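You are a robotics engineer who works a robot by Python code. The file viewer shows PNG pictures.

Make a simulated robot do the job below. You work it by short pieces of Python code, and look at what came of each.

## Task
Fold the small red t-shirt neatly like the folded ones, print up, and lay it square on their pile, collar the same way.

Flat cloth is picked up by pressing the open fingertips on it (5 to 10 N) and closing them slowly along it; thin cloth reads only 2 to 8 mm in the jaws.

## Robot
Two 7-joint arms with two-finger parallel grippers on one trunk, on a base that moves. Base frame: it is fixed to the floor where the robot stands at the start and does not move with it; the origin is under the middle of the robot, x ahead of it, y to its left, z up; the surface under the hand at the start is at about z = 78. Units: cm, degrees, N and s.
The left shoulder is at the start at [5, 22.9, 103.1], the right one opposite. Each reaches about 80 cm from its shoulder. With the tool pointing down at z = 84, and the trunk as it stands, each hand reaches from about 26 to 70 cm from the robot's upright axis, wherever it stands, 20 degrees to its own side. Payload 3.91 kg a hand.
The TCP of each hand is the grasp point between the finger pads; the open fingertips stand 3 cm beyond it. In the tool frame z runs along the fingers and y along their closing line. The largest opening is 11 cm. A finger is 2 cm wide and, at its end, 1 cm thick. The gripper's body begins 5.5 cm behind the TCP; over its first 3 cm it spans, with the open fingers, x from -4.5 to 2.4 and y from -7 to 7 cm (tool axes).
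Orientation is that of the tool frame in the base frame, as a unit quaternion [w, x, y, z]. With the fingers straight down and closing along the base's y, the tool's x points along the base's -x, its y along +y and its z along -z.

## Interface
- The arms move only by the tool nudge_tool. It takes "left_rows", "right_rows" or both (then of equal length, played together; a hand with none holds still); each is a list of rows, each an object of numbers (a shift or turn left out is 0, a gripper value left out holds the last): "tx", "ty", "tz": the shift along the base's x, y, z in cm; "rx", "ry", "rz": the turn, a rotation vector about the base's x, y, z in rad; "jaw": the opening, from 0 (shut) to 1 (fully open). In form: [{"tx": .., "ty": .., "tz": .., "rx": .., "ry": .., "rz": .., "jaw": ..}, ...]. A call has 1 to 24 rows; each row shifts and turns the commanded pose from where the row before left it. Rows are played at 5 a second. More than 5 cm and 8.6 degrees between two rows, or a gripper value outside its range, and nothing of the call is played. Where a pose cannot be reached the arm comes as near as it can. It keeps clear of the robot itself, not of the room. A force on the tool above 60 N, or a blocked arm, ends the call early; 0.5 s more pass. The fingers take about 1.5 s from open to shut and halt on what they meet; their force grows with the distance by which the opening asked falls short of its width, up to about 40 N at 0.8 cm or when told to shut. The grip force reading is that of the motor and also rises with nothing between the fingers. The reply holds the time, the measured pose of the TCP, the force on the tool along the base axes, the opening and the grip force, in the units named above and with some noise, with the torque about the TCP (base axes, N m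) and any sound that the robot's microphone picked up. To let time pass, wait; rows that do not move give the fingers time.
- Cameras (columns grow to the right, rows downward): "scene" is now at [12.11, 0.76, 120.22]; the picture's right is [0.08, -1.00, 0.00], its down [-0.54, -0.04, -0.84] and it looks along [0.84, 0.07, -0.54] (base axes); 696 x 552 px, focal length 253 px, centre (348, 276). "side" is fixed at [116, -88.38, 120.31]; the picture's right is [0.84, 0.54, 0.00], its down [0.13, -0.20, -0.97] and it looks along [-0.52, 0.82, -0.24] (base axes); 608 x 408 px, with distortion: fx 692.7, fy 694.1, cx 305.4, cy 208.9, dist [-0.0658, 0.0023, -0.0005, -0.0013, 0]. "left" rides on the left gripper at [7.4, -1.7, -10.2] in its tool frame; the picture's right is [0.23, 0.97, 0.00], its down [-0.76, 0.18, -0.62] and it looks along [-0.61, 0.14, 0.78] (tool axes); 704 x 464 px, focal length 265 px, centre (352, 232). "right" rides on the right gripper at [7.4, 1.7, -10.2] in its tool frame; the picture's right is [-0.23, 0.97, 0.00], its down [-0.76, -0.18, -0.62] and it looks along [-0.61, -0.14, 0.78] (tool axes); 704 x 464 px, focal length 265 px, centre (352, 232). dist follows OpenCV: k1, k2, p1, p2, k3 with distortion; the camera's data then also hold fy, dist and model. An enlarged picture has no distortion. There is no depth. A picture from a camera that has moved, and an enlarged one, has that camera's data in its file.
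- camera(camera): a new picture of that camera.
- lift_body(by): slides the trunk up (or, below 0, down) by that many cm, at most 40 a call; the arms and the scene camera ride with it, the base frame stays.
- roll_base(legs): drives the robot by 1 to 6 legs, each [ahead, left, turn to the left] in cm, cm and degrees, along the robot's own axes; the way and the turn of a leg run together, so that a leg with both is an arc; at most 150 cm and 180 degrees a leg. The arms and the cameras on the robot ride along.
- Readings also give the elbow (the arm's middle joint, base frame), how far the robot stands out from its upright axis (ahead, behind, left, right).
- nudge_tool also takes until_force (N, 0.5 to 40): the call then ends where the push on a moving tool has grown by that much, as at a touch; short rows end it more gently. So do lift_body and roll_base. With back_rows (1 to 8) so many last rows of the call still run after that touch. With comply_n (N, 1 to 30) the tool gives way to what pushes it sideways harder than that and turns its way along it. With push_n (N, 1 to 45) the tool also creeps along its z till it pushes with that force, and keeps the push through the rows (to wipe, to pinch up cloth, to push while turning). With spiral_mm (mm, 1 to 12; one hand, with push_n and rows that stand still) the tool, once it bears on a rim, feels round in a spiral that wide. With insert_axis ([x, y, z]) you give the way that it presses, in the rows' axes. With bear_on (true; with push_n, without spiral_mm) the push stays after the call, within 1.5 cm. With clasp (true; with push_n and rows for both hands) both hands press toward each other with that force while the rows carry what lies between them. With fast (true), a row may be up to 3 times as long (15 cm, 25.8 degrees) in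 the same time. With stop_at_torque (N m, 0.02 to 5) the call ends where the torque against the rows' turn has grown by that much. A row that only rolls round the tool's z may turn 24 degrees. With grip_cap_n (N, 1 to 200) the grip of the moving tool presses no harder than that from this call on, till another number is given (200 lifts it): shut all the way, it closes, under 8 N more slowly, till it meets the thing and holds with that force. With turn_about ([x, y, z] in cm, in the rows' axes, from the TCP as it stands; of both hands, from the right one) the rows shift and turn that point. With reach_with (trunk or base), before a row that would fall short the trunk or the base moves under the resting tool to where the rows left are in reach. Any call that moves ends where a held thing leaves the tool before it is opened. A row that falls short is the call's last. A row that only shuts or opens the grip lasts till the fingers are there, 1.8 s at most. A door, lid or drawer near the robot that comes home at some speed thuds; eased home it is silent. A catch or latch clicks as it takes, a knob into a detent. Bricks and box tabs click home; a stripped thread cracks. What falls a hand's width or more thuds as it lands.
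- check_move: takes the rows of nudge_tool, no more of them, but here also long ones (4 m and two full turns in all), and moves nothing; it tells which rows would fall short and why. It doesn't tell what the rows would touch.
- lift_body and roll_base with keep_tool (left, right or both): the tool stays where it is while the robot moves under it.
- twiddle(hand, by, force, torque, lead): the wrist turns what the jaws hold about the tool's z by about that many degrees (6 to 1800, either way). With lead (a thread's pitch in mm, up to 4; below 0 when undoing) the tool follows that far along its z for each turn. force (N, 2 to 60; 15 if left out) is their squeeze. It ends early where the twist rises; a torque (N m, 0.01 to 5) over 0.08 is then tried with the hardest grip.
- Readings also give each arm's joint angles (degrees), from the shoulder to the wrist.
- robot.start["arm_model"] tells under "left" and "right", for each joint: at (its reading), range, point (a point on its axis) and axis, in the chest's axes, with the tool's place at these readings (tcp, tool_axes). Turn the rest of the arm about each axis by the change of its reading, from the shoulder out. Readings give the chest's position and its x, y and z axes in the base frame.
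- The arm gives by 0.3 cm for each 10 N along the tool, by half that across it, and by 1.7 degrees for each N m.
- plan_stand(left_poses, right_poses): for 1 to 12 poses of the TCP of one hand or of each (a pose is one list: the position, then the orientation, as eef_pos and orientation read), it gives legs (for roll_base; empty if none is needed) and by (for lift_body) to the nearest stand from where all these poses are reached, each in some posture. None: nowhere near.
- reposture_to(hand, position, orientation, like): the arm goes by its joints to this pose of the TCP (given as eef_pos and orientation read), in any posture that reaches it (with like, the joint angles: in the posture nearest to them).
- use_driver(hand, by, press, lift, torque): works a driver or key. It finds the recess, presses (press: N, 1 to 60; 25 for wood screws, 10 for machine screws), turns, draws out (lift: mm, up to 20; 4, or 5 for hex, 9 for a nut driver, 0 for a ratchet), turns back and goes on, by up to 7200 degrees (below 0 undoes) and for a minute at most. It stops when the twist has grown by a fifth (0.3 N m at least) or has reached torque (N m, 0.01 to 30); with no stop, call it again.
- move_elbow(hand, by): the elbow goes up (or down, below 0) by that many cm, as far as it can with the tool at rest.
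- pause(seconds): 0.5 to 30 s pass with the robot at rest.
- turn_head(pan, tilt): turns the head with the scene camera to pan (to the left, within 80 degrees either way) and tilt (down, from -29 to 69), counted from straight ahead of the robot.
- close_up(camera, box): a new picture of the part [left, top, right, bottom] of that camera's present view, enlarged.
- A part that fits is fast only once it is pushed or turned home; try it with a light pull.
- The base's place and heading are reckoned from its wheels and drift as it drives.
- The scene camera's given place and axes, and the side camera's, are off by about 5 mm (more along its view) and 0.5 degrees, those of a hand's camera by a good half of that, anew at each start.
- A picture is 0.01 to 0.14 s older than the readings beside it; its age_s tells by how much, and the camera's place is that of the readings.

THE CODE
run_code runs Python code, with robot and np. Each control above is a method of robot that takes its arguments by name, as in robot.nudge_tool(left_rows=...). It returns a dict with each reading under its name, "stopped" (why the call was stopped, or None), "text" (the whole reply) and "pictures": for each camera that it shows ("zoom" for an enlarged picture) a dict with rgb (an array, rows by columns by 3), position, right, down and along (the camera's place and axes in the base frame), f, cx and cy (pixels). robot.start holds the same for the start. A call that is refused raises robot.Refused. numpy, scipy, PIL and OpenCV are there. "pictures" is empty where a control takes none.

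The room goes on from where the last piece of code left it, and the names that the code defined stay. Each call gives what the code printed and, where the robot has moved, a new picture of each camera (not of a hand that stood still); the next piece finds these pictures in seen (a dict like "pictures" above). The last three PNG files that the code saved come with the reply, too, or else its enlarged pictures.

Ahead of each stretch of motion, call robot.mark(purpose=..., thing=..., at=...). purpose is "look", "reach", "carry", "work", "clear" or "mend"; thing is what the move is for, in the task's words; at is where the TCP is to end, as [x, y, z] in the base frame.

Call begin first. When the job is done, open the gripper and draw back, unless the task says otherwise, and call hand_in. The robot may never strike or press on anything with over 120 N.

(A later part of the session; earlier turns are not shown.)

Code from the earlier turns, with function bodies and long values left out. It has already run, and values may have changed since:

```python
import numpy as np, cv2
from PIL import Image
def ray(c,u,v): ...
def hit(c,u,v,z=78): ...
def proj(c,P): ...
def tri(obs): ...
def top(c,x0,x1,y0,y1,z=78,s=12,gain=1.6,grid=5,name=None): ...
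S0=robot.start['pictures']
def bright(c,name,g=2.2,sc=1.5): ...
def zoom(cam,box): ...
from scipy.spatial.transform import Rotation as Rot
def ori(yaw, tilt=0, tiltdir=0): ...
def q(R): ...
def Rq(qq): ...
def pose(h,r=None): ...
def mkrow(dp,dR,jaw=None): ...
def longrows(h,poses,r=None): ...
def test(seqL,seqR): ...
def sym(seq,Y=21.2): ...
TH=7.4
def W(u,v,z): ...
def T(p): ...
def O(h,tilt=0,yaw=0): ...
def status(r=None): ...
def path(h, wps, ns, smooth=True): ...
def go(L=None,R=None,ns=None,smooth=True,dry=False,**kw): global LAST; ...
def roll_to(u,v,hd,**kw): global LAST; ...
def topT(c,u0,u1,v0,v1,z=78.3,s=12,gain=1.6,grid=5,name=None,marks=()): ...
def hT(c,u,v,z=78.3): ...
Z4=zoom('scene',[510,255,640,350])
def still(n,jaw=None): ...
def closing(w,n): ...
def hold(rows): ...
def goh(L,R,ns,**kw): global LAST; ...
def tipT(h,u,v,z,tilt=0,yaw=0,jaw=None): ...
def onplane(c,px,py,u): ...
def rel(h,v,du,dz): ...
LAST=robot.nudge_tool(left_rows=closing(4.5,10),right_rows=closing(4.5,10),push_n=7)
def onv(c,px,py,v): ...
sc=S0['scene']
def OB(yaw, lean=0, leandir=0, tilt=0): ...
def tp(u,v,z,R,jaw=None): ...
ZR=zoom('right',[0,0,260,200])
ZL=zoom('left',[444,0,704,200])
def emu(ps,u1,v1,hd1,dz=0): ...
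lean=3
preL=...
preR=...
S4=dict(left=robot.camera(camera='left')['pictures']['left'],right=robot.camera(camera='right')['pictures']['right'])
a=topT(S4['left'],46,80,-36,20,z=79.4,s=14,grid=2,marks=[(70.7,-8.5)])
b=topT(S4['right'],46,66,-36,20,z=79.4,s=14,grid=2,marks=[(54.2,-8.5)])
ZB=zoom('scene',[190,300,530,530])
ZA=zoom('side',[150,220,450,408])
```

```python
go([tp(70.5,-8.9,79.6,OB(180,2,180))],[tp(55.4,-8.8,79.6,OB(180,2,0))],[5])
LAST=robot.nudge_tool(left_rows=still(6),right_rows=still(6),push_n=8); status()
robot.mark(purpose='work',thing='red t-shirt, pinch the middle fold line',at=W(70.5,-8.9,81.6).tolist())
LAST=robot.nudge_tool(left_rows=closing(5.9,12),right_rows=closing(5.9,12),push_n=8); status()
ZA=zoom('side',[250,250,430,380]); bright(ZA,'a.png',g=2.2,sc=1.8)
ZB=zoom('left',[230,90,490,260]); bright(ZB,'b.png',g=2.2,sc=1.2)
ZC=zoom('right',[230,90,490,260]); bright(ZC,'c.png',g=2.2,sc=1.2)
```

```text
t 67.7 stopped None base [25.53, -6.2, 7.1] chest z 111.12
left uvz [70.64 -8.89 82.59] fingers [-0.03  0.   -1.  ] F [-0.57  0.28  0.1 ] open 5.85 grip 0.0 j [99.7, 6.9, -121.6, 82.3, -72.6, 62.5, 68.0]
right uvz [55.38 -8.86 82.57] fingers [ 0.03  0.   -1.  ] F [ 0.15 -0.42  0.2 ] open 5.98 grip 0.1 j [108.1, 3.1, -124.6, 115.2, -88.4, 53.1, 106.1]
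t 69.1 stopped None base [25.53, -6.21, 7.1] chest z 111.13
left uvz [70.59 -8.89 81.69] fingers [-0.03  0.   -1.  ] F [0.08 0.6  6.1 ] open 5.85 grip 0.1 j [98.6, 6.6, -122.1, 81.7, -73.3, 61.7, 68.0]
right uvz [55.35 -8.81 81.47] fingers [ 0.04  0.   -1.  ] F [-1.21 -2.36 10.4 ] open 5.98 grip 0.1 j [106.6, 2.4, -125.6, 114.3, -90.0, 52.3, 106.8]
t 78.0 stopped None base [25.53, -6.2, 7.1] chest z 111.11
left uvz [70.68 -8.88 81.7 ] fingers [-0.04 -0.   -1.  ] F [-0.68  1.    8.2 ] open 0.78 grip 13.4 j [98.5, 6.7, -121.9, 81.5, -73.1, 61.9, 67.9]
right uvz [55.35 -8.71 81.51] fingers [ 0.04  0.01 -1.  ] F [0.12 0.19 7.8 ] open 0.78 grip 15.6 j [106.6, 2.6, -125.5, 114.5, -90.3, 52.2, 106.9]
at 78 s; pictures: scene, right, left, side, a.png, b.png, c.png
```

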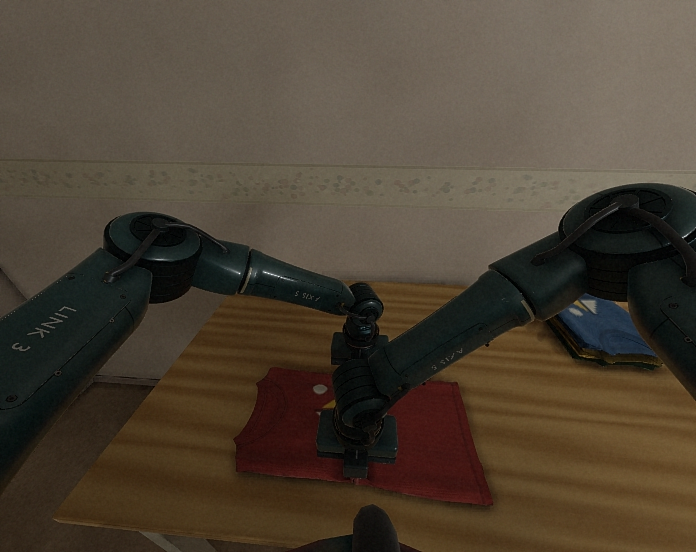

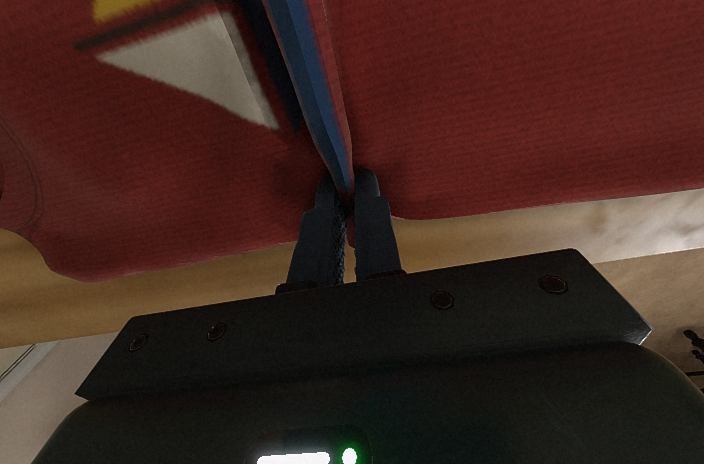

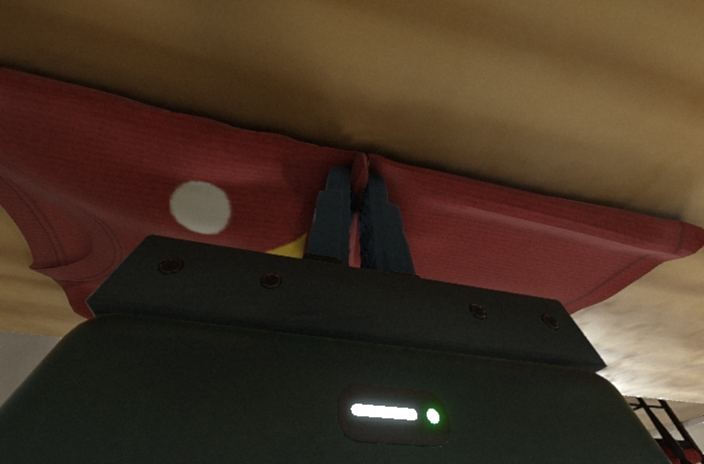

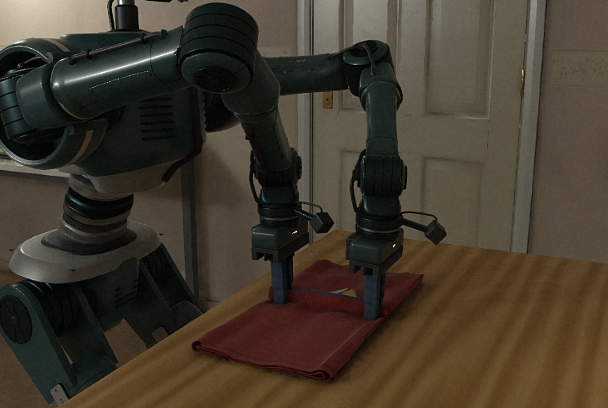

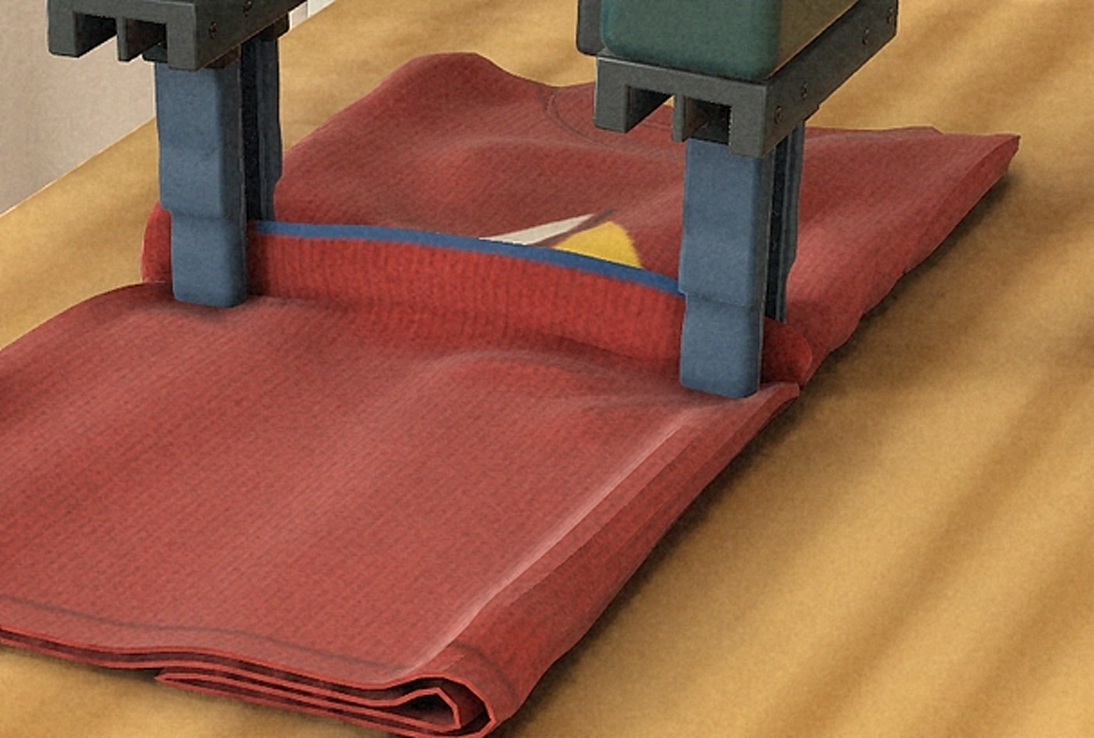

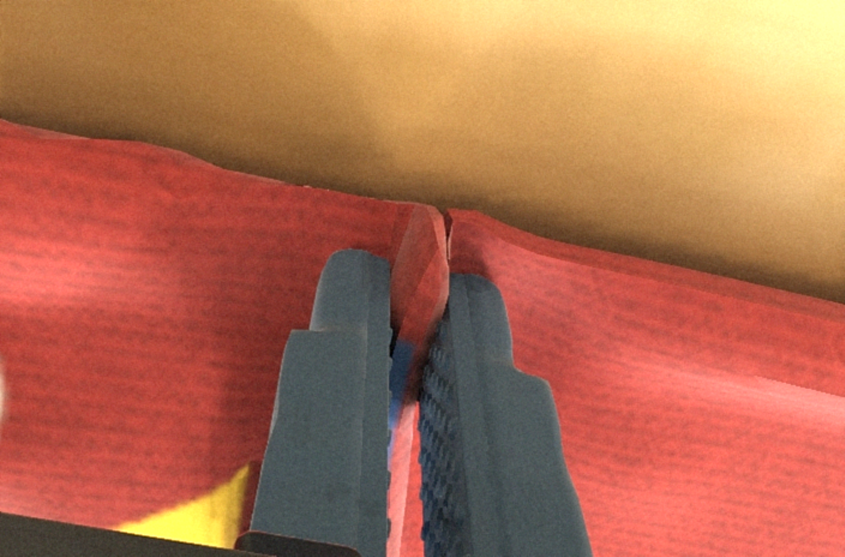

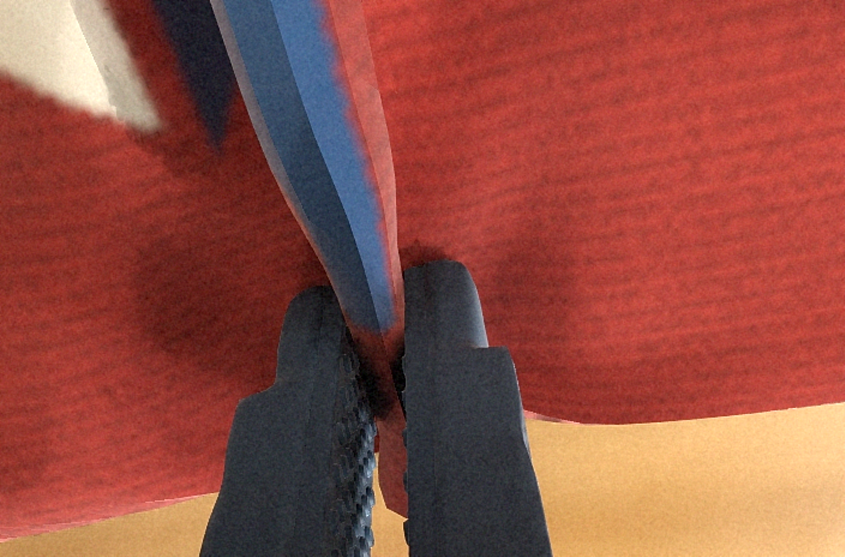

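```python
robot.mark(purpose='work',thing='red t-shirt, fold in half by lifting the middle',at=W(70.8,-8.85,106.5).tolist())
goh([tp(70.7,-8.85,84,OB(180,2,180)),tp(70.7,-8.85,103.5,OB(180,2,180))],[tp(55.35,-8.8,83.9,OB(180,2,0)),tp(55.35,-8.8,103.4,OB(180,2,0))],[6,14])
ZA=zoom('side',[200,110,480,380]); bright(ZA,'a.png',g=2.2,sc=1.8)
ZB=zoom('scene',[270,330,450,510]); bright(ZB,'b.png',g=2.2,sc=1.3)
```

```text
t 82.6 stopped None base [25.53, -6.2, 7.1] chest z 111.12
left uvz [ 70.7   -8.82 106.13] fingers [-0.04 -0.   -1.  ] F [-0.5   0.06 -0.1 ] open 0.75 grip 12.3 j [120.5, 10.5, -107.6, 78.9, -56.5, 86.6, 62.6]
right uvz [ 55.28  -8.89 106.1 ] fingers [ 0.04 -0.01 -1.  ] F [ 0.23 -0.53 -0.2 ] open 0.78 grip 15.6 j [128.7, 14.7, -99.5, 111.9, -56.3, 78.9, 90.3]
at 83 s; pictures: scene, right, left, side, a.png, b.png
```

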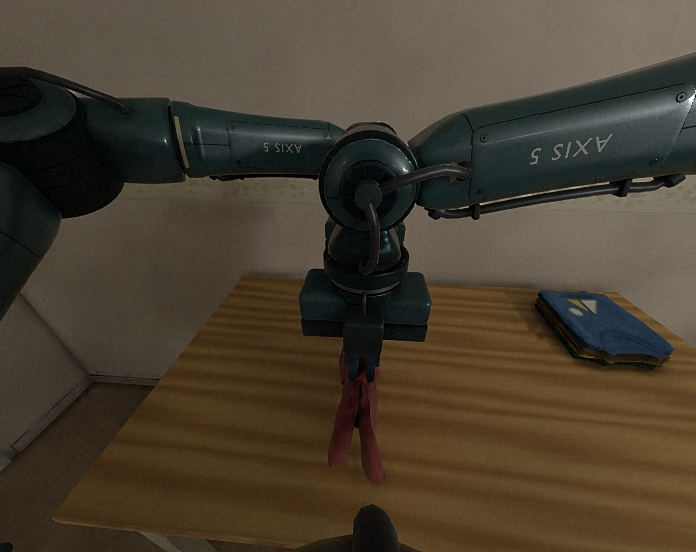

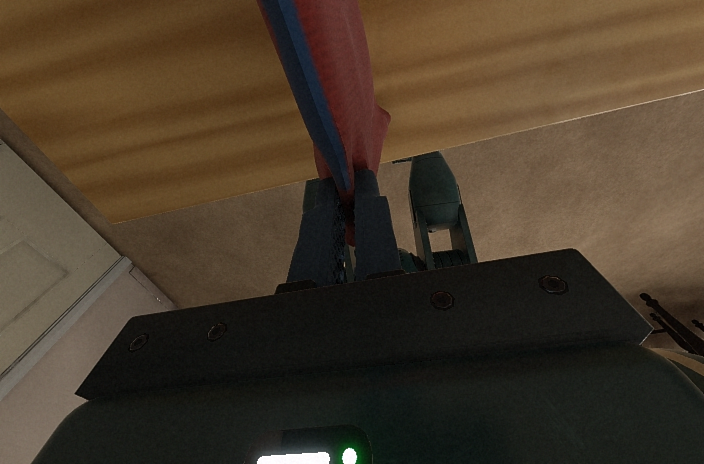

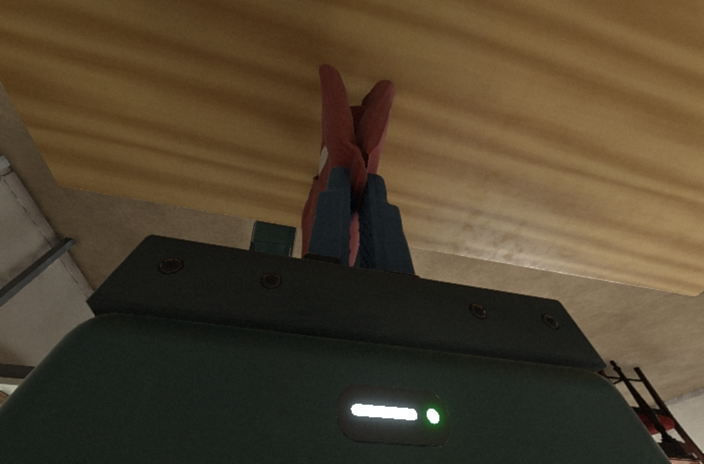

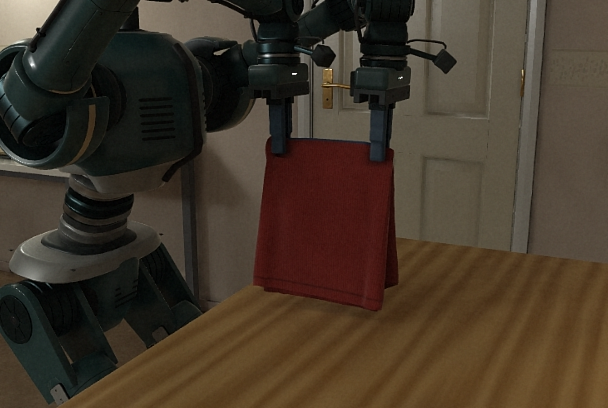

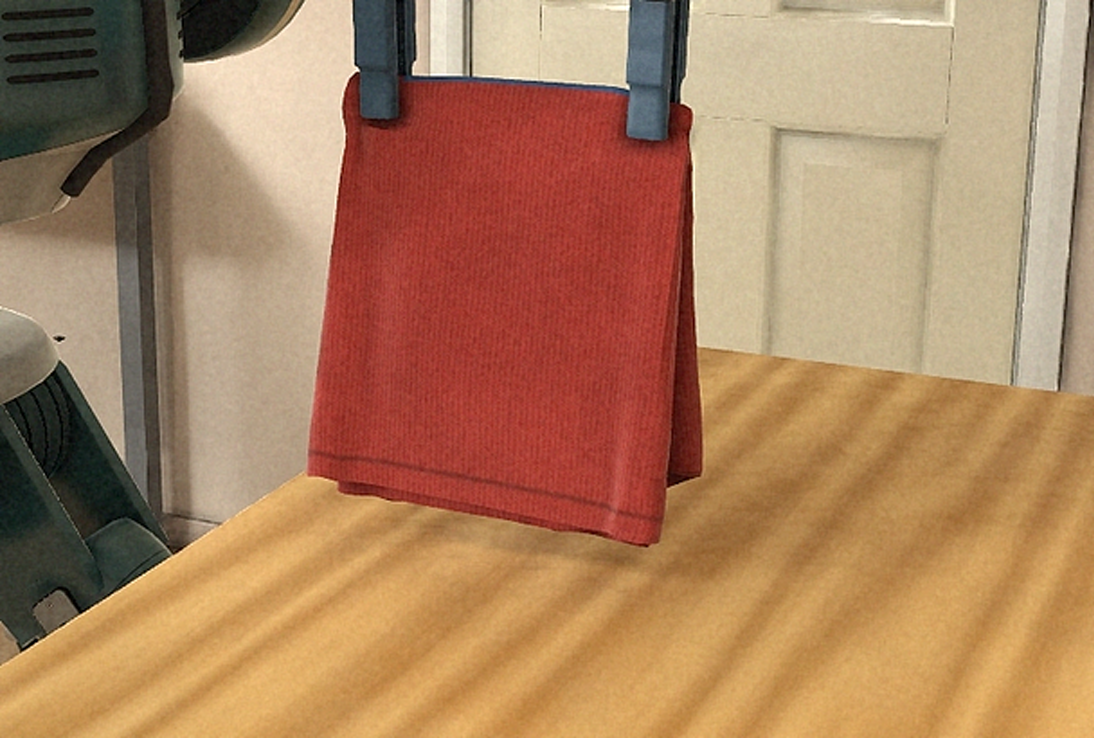

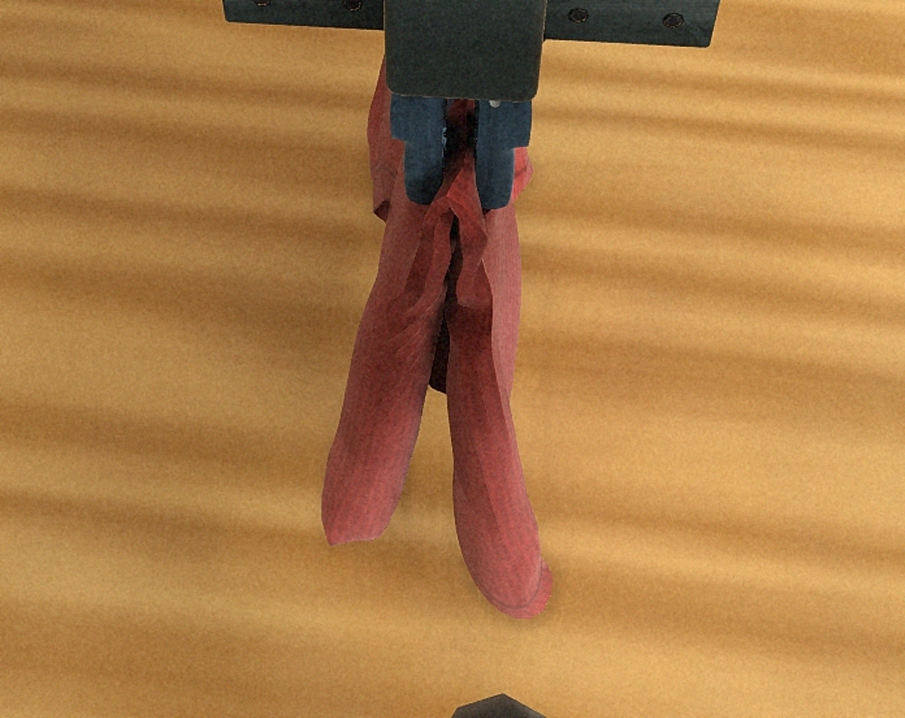

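```python
def tip(h,r=None):
    p,R=pose(h,r); return p+3*R.apply([0,0,1]),R
def rigid(mid,yaw,tilt=0,half=7.68,lean=2,jaw=None):
    # pair of hands about fingertip midpoint (table frame); yaw 0: left hand far, 90: left hand on the left
    a=np.radians(yaw); d=np.array([np.cos(a),np.sin(a),0])*half; m=np.array(mid,float)
    l=m+d; r=m-d
    return tp(*l,OB(180+yaw,lean,180+yaw,tilt),jaw),tp(*r,OB(180+yaw,lean,yaw,tilt),jaw)
robot.mark(purpose='carry',thing='folded red t-shirt to the pile',at=W(101,-62,89.5).tolist())
ws=[rigid((63+4*s,-8.85-3*s,103.2+5.8*min(1,s*1.5)),90*s) for s in (0.08,0.25,0.5,0.75,0.92,1)]
goh([w[0] for w in ws],[w[1] for w in ws],[3,3,4,4,3,3])
```

```text
t 87.7 stopped None base [25.53, -6.2, 7.1] chest z 111.11
left uvz [ 67.07  -4.05 112.03] fingers [-0.   -0.04 -1.  ] F [ 0.19 -0.12 -0.3 ] open 0.75 grip 11.5 j [139.7, 17.2, -120.2, 90.0, -41.3, 80.9, 146.6]
right uvz [ 66.98 -19.67 111.92] fingers [ 0.    0.03 -1.  ] F [-0.09  0.11 -0.2 ] open 0.75 grip 14.1 j [115.2, 30.2, -86.8, 94.3, -66.0, 101.8, -22.4]
at 88 s; pictures: scene, right, left, side
```

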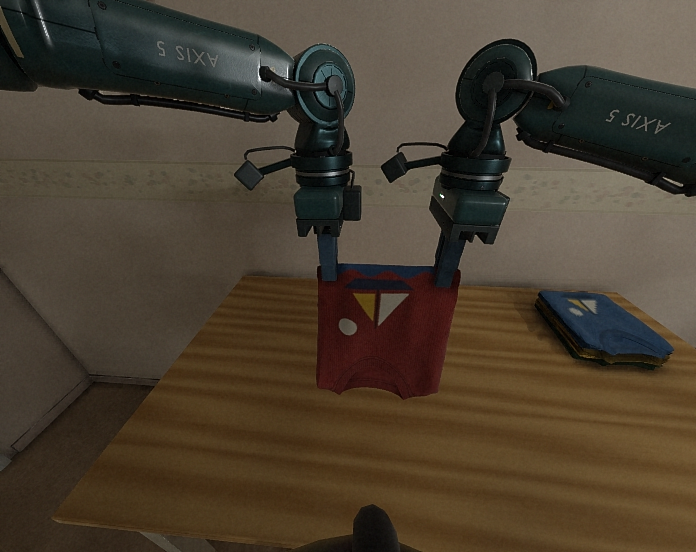

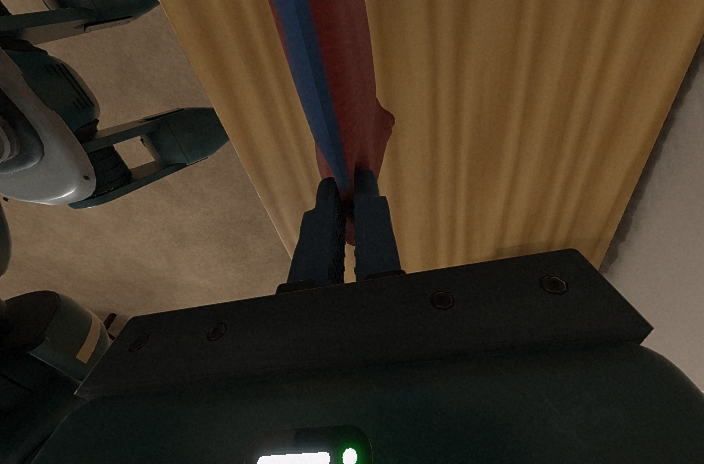

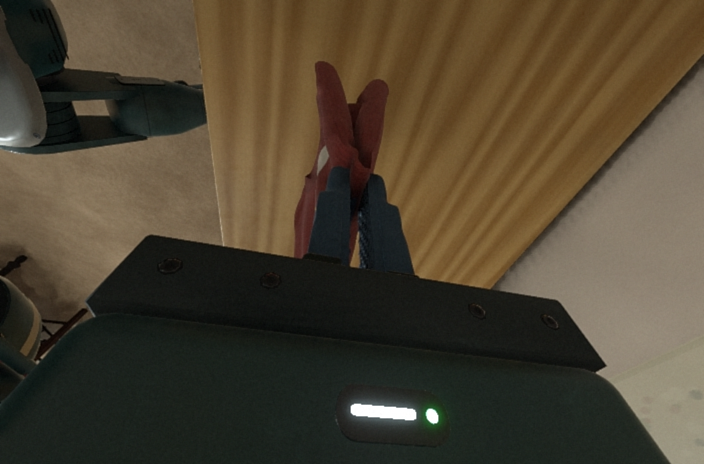

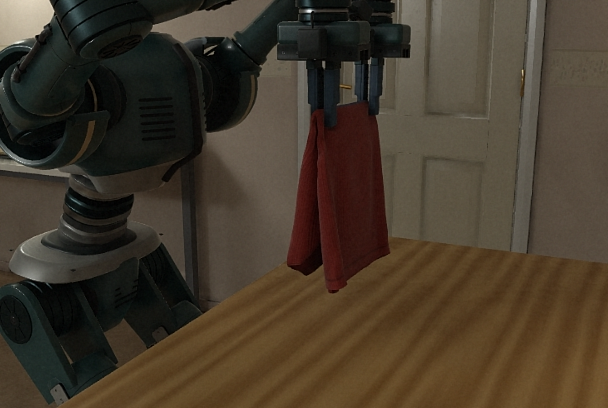

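```python
S5=dict(seen)
b=T([LAST['robot x, y, heading'][0],LAST['robot x, y, heading'][1],0]); print('base',b)
ZA=zoom('side',[0,200,260,408]); im=np.clip(ZA['rgb']*3.0,0,255).astype(np.uint8); im=cv2.resize(im,None,fx=1.8,fy=1.8,interpolation=cv2.INTER_CUBIC)
for dv,col in ((-17,(0,255,255)),(7,(255,255,0))):
  for z in (66,70,74,78,82,86):
    for du in (0,5,10):
        u,v=proj(ZA,W(b[0]+du,b[1]+dv,z))*1.8; cv2.circle(im,(int(u),int(v)),3,col,-1); cv2.putText(im,f'{du},{z}',(int(u)+3,int(v)),0,0.4,col,1)
Image.fromarray(im).save('a.png')
ZR=zoom('right',[0,0,300,230]); bright(ZR,'b.png',g=2.5,sc=1.5)
Z5=zoom('scene',[525,275,690,385]); bright(Z5,'c.png',sc=2)
```

```text
base [24.52 -9.44  0.  ]
at 91 s; pictures: a.png, b.png, c.png
```

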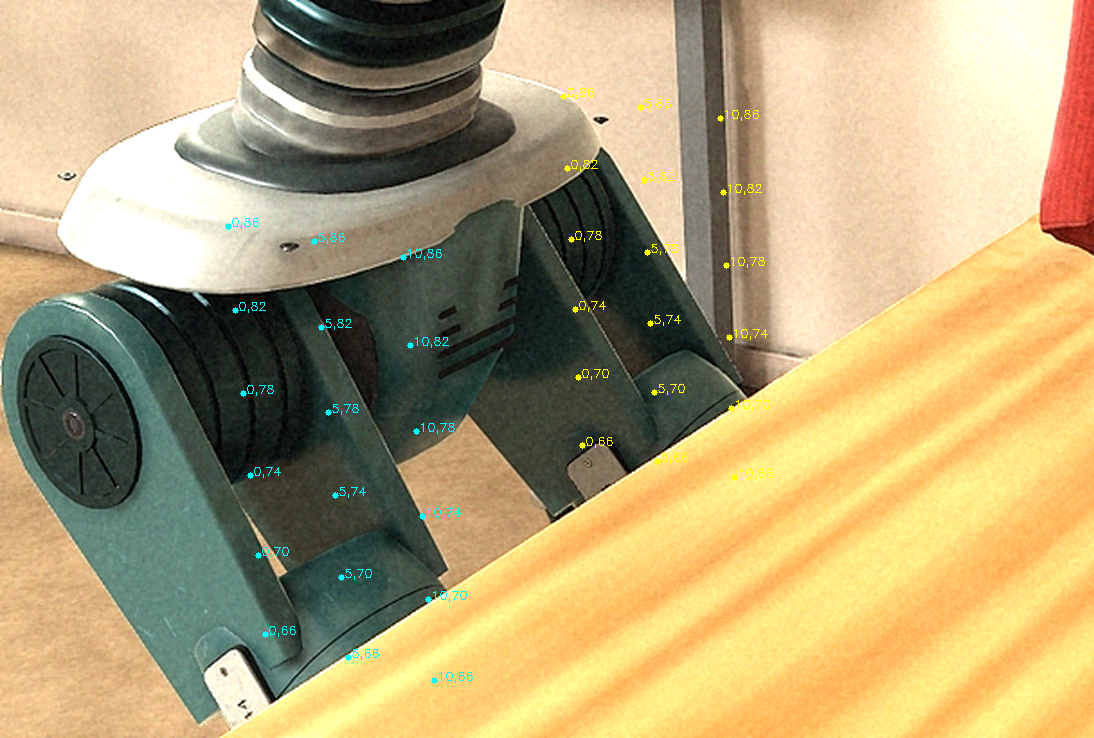

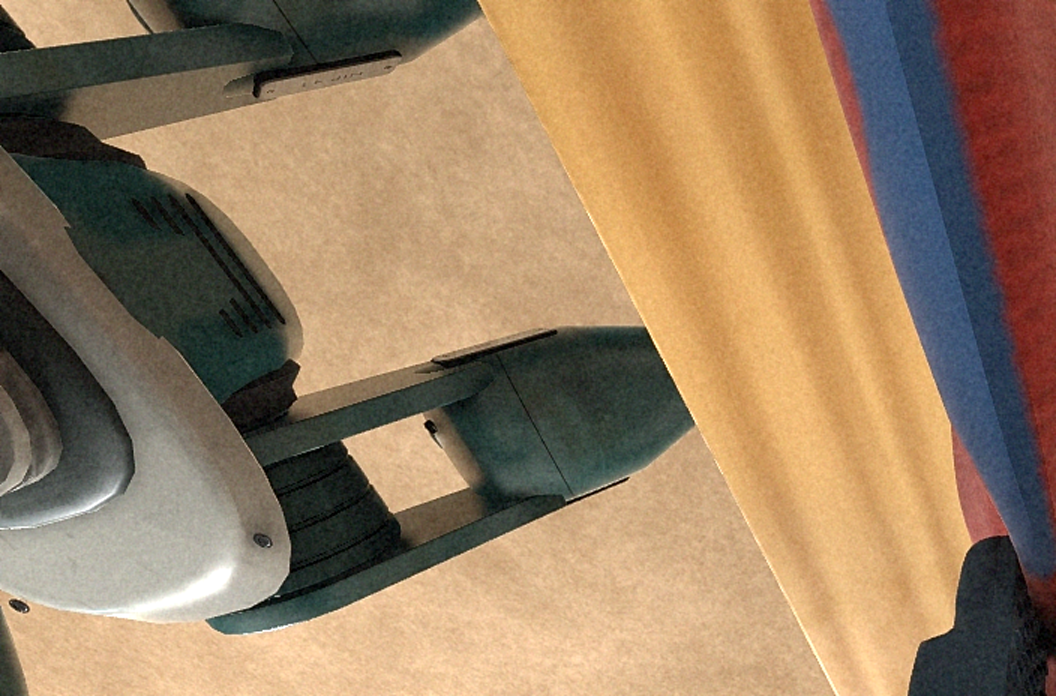

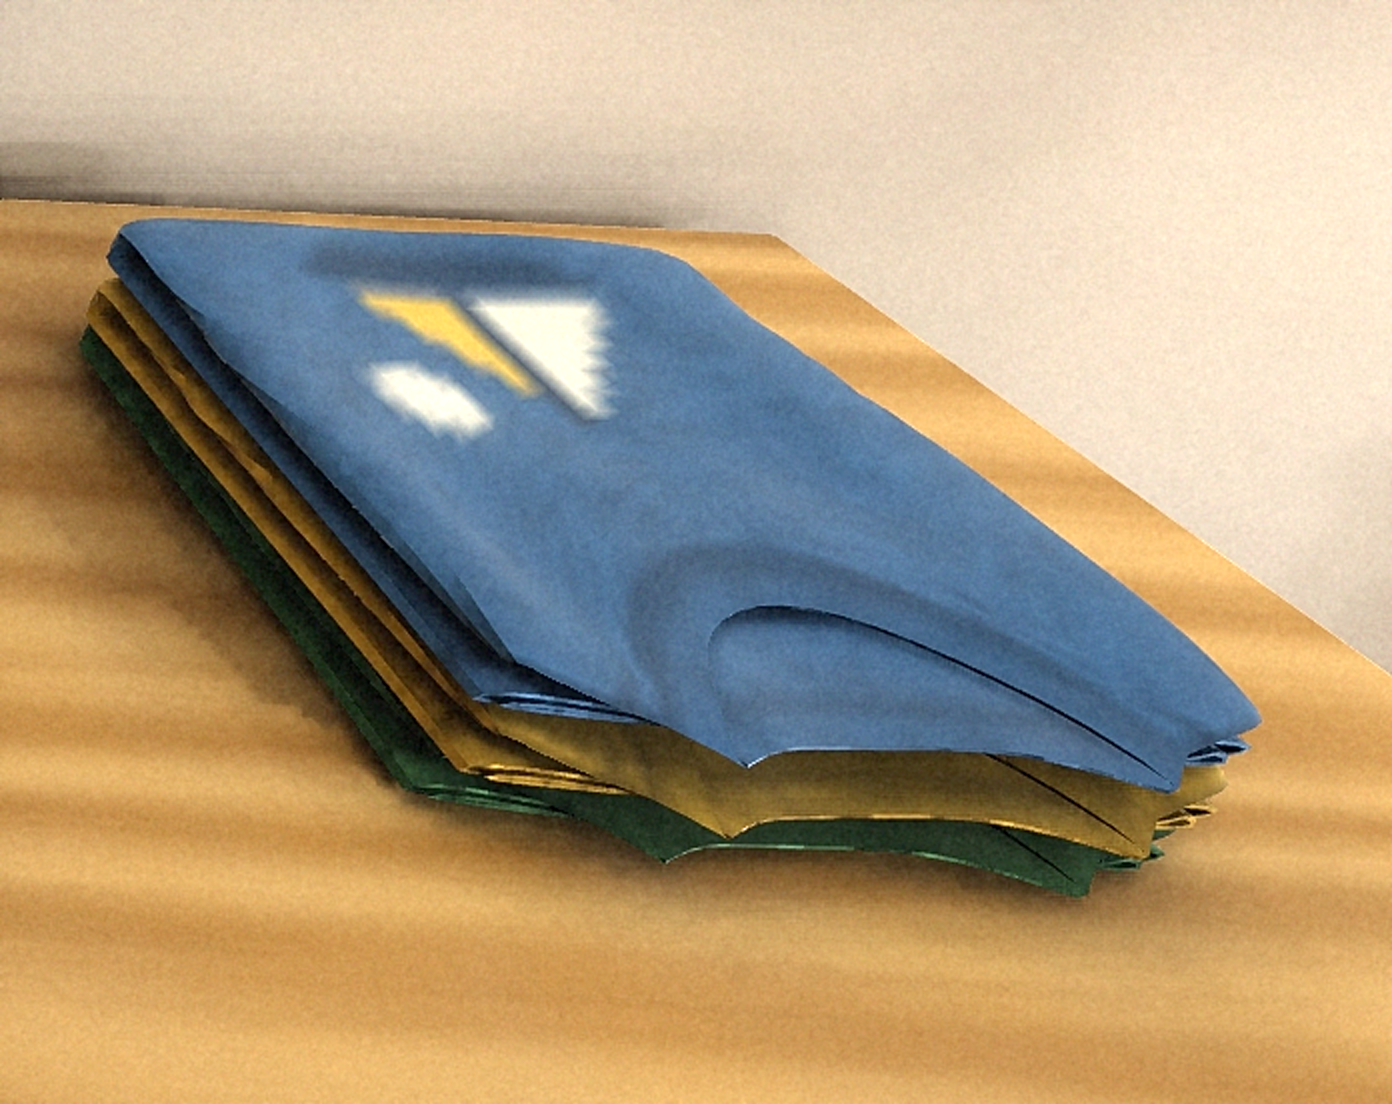

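```python
print('right hip outer',hT(ZR,230/1.5,632/1.5,78),'thigh outer',hT(ZR,570/1.5,502/1.5,64),hT(ZR,630/1.5,480/1.5,58),'edge',hT(ZR,690/1.5,425/1.5,78.2))
roll_to(34.5,-57.5,TH-7); status()
S6={k:robot.camera(camera=k)['pictures'][k] for k in ('scene','left','right')}
```

```text
right hip outer [  9.51 -26.73  78.  ] thigh outer [ 25.99 -27.55  64.  ] [ 27.58 -28.54  58.  ] edge [ 45.4  -21.51  78.2 ]
[13.028134034563536, -47.35755538877675, -6.699999999999999] stopped in leg 1: the robot was blocked (the scanner: something stands in the base's way); the commanded pose is now the measured one [40.34, -48.59, 2.0]
t 102.0 stopped stopped in leg 1: the robot was blocked (the scanner: something stands in the base's way); the commanded pose is now the measured one base [40.34, -48.59, 2.0] chest z 111.11
left uvz [ 77.11 -52.01 111.98] fingers [-0.01 -0.04 -1.  ] F [ 0.   0.  -0.2] open 0.75 grip 11.5 j [139.7, 17.2, -120.2, 90.0, -41.4, 80.9, 146.6]
right uvz [ 75.57 -67.54 111.92] fingers [ 0.01  0.03 -1.  ] F [-0.01 -0.1  -0.2 ] open 0.75 grip 14.2 j [115.3, 30.2, -86.9, 94.4, -66.0, 101.8, -22.3]
at 102 s; pictures: scene, right, left, side
```

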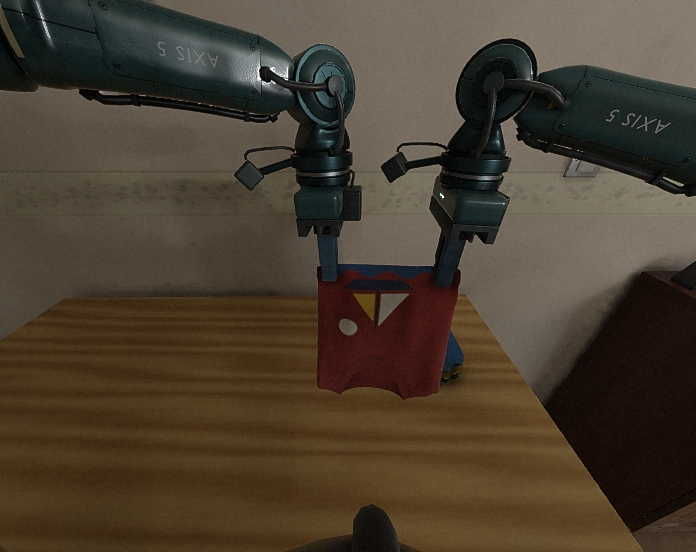

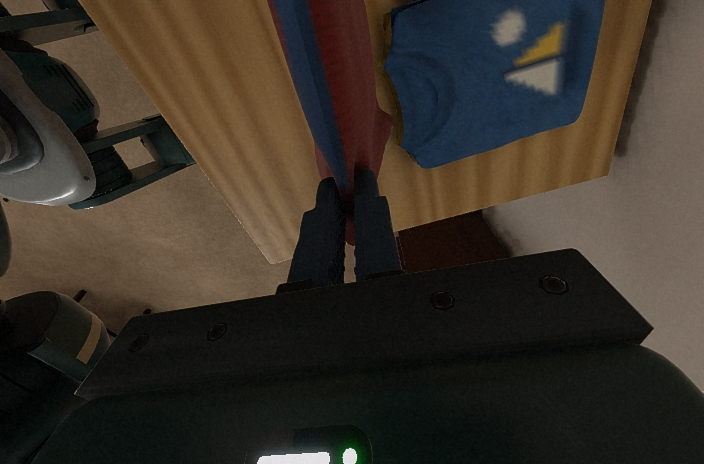

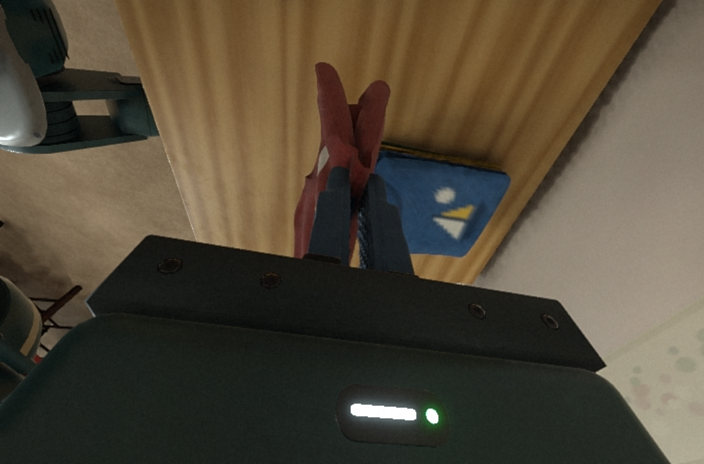

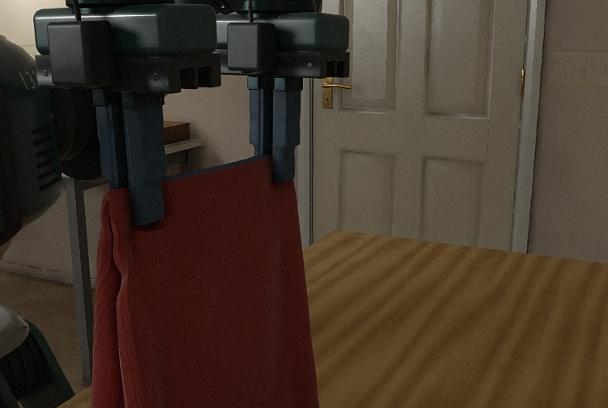

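```python
status()
S6={k:robot.camera(camera=k)['pictures'][k] for k in ('scene','left','right')}
print('base',T([*LAST['robot x, y, heading'][:2],0]))
ZR=zoom('right',[360,0,640,185]); bright(ZR,'b.png',g=2.5,sc=1.5)
ZL=zoom('left',[355,130,555,262]); bright(ZL,'c.png',g=2.2,sc=1.5)
a=topT(ZR,72,108,-86,-54,z=83.5,s=18,gain=2.4,grid=2)
b=topT(ZL,72,108,-86,-54,z=83.5,s=18,gain=2.0,grid=2)
Image.fromarray(np.hstack([a,b])).save('a.png')
```

```text
t 102.0 stopped stopped in leg 1: the robot was blocked (the scanner: something stands in the base's way); the commanded pose is now the measured one base [40.34, -48.59, 2.0] chest z 111.11
left uvz [ 77.11 -52.01 111.98] fingers [-0.01 -0.04 -1.  ] F [ 0.   0.  -0.2] open 0.75 grip 11.5 j [139.7, 17.2, -120.2, 90.0, -41.4, 80.9, 146.6]
right uvz [ 75.57 -67.54 111.92] fingers [ 0.01  0.03 -1.  ] F [-0.01 -0.1  -0.2 ] open 0.75 grip 14.2 j [115.3, 30.2, -86.9, 94.4, -66.0, 101.8, -22.3]
base [ 33.75 -53.38   0.  ]
at 102 s; pictures: b.png, c.png, a.png
```

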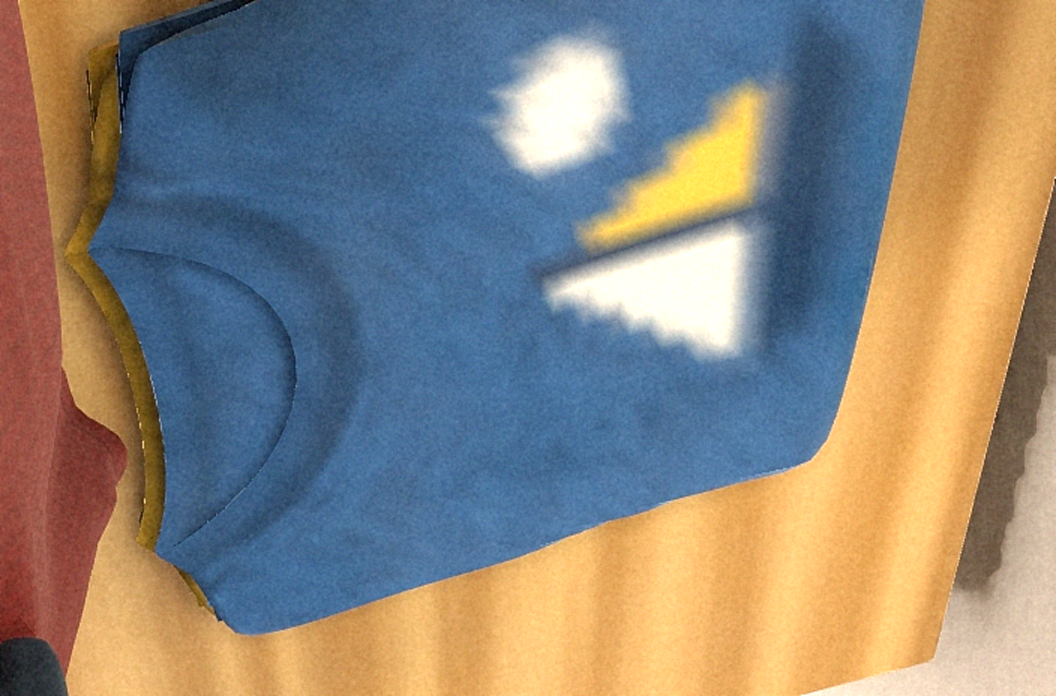

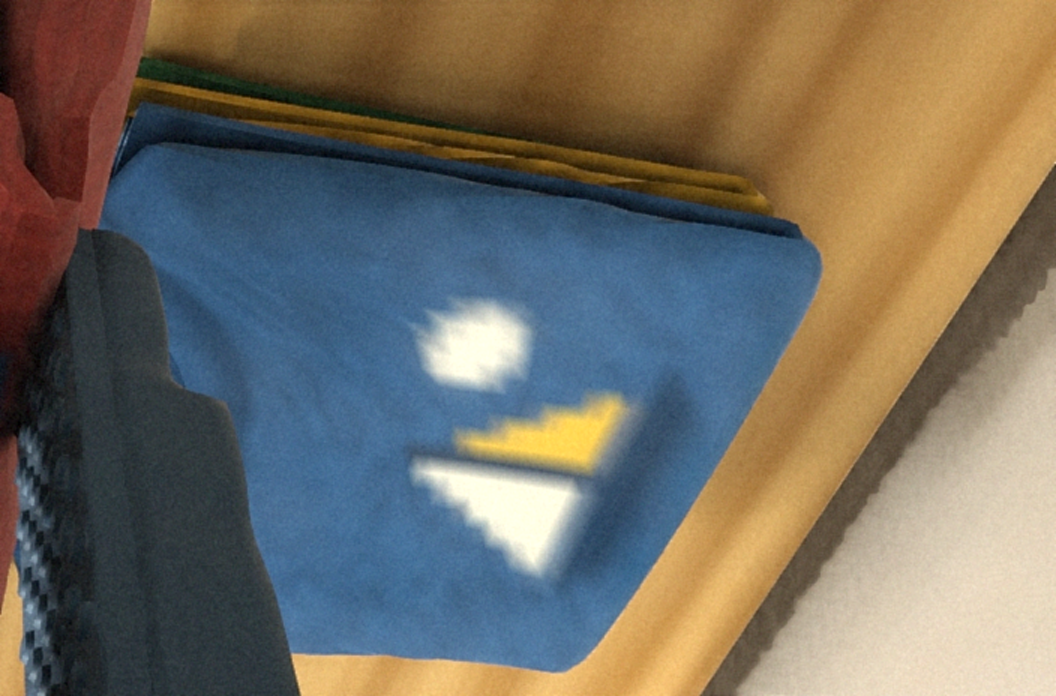

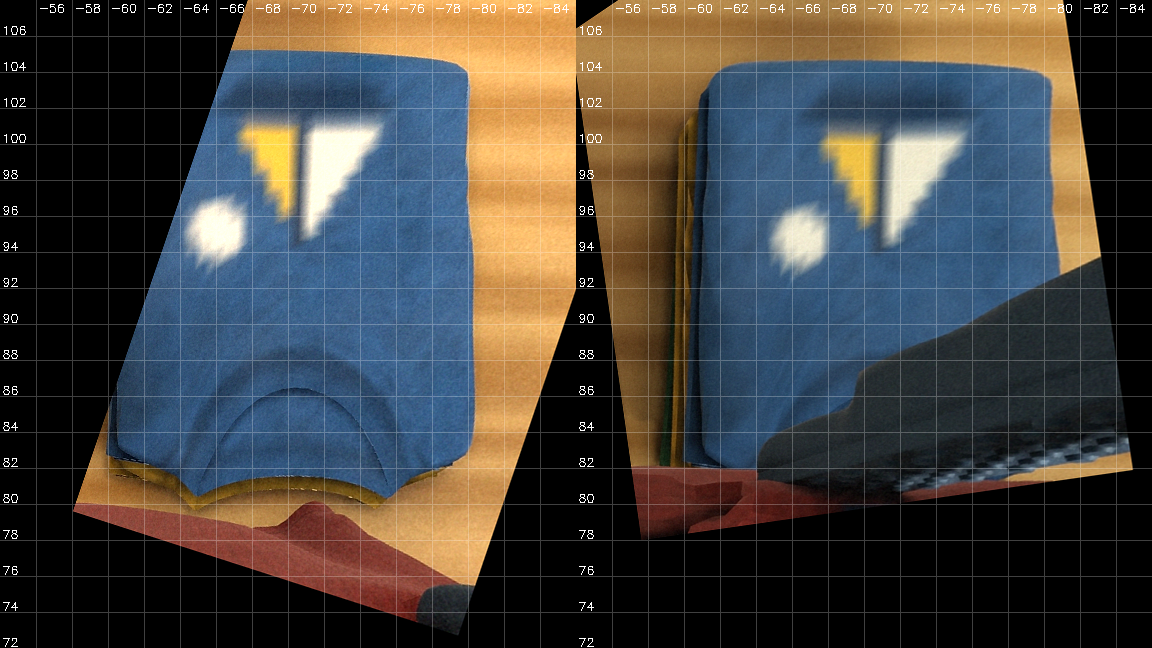

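```python
for n,a,b in [('sun',(562,105),(477,345)),('sailtip',(548,295),(415,465)),('sailR',(735,355),(540,575)),('yel',(760,85),(625,398)),('FR',(815,460),(575,668)),('hemL',(120,32),(141,104)),('shL',(140,55),(158,143))]:
    X,e=tri([(ZR,a[0]/1.5,a[1]/1.5),(ZL,b[0]/1.5,b[1]/1.5)]); print(n,T(X),round(e[0],2))
print('tips R cam',hT(ZR,88/1.5,250/1.5,82.5),hT(ZR,157/1.5,552/1.5,82.5))
for z in(83.5,84.3): print('far edge',z,hT(ZR,895/1.5,180/1.5,z),hT(ZL,715/1.5,470/1.5,z))
# hanging shirt: ends relative to the fingertips, from the head camera
ZS=zoom('scene',[300,250,480,410]); bright(ZS,'a.png',g=2.2,sc=1.5)
def pair(u,z,tl,tr=None,ll=2,v=-70.6,jaw=None,half=7.75):
    tr=tl if tr is None else tr
    return tp(u,v+half,z,OB(270,ll,270,tl),jaw),tp(u,v-half,z,OB(270,2,90,tr),jaw)
for ll in (2,10):
  for t in (18,22,26,30):
    ws=[pair(80,109,0),pair(90,99,t*0.4,ll=ll),pair(102.6,87,t,ll=ll),pair(103.6,87.6,t+2,ll=ll)]
    print('lean',ll,'tilt',t,end=': ')
    r=robot.check_move(left_rows=longrows('left',[w[0][:2] for w in ws]),right_rows=longrows('right',[w[1][:2] for w in ws]))
    print([l[:110] for l in r['text'].split('\n')])
```

```text
sun [ 94.53 -65.8   84.53] 0.22
sailtip [ 94.44 -71.06  83.94] 0.19
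sailR [100.22 -74.83  84.48] 0.17
yel [100.16 -67.23  84.28] 0.25
FR [103.83 -79.81  83.79] 0.12
hemL [ 82.57 -59.88  83.67] 0.18
shL [ 83.02 -60.58  84.55] 0.06
tips R cam [ 80.52 -65.01  82.5 ] [ 80.49 -75.89  82.5 ]
far edge 83.5 [105.27 -71.37  83.5 ] [104.69 -70.06  83.5 ]
far edge 84.3 [104.71 -71.15  84.3 ] [104.1  -69.52  84.3 ]
lean 2 tilt 18: ['left hand would fall short: row 3, 4 (row 3: joint 2, 4 at its end (1 is at the shoulder); short by 3.8 cm and']
lean 2 tilt 22: ['left hand would fall short: row 3, 4 (row 3: the arm is stretched; short by 1.1 cm and 1.0 degrees; no clear p']
lean 2 tilt 26: ['every row is in reach']
lean 2 tilt 30: ['every row is in reach']
lean 10 tilt 18: ['left hand would fall short: row 3, 4 (row 3: the arm is stretched; short by 0.9 cm and 1.0 degrees; no clear p']
lean 10 tilt 22: ['every row is in reach']
lean 10 tilt 26: ['every row is in reach']
lean 10 tilt 30: ['every row is in reach']
at 102 s; pictures: scene, side, a.png
```

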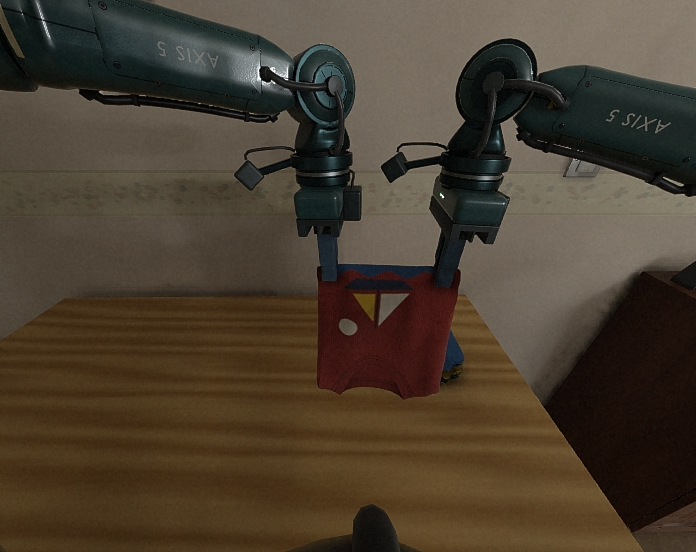

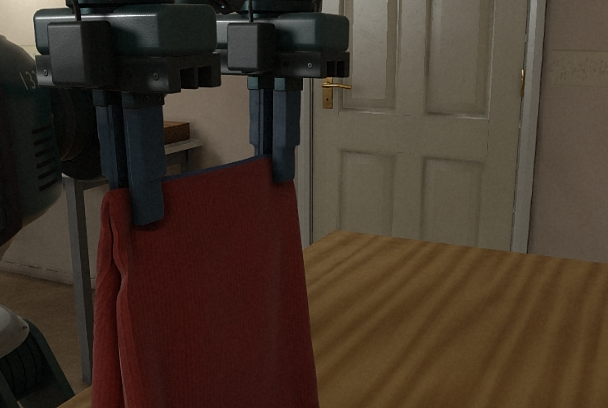

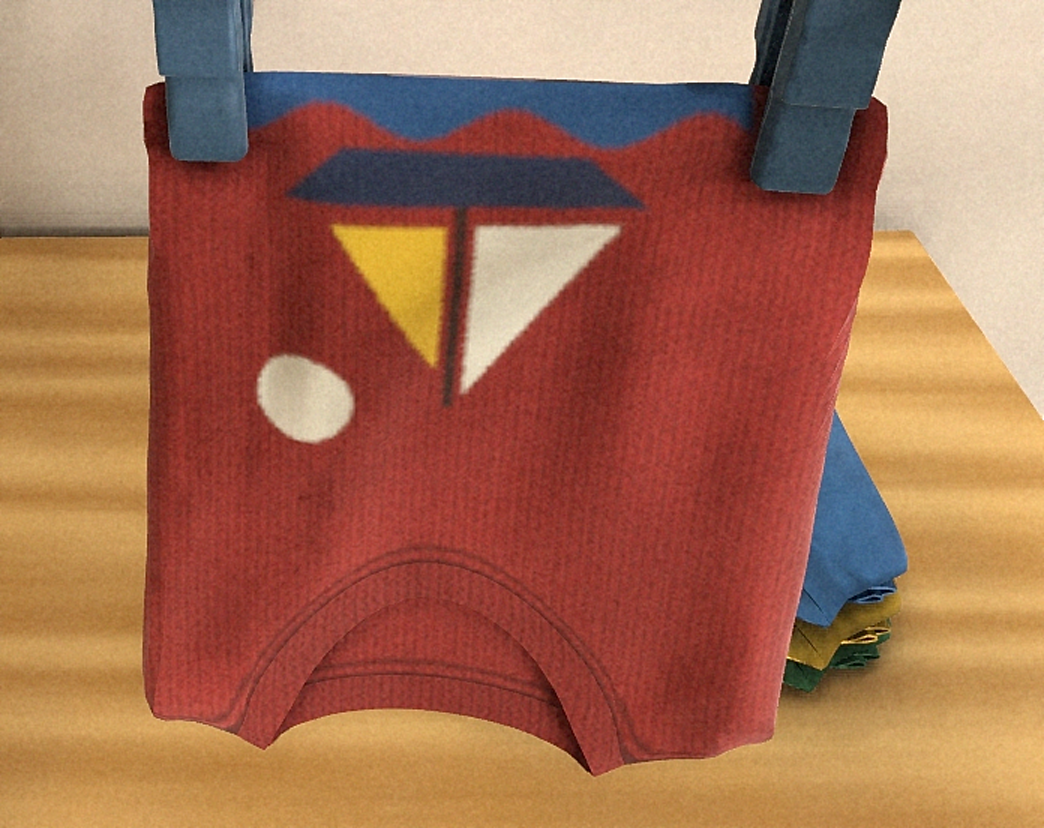

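```python
VP=-70.4
robot.mark(purpose='carry',thing='folded red t-shirt onto the pile',at=W(99.5,VP+7.75,90).tolist())
ws=[pair(76,107,0,v=-67),pair(77,104.8,2,v=VP),pair(82.5,102.8,5,ll=3,v=VP),pair(88,99.3,9,ll=4,v=VP)]
goh([w[0] for w in ws],[w[1] for w in ws],[6,5,6,6])
ZS=zoom('scene',[320,260,520,430]); bright(ZS,'a.png',g=2.4,sc=1.5)
ZL=zoom('left',[200,20,520,260]); bright(ZL,'b.png',g=2.0,sc=1.4)
```

```text
t 107.1 stopped None base [40.34, -48.59, 2.0] chest z 111.01
left uvz [ 87.51 -62.45 102.25] fingers [ 0.15 -0.07 -0.99] F [-0.12 -0.19  0.  ] open 0.71 grip 11.7 j [122.5, -3.6, -125.7, 64.2, -48.9, 68.5, 148.3]
right uvz [ 87.52 -78.32 102.21] fingers [ 0.15  0.03 -0.99] F [-0.28  0.14  0.4 ] open 0.75 grip 13.7 j [102.9, 36.7, -91.9, 80.7, -84.9, 89.4, -51.7]
at 108 s; pictures: scene, right, left, side, a.png, b.png
```

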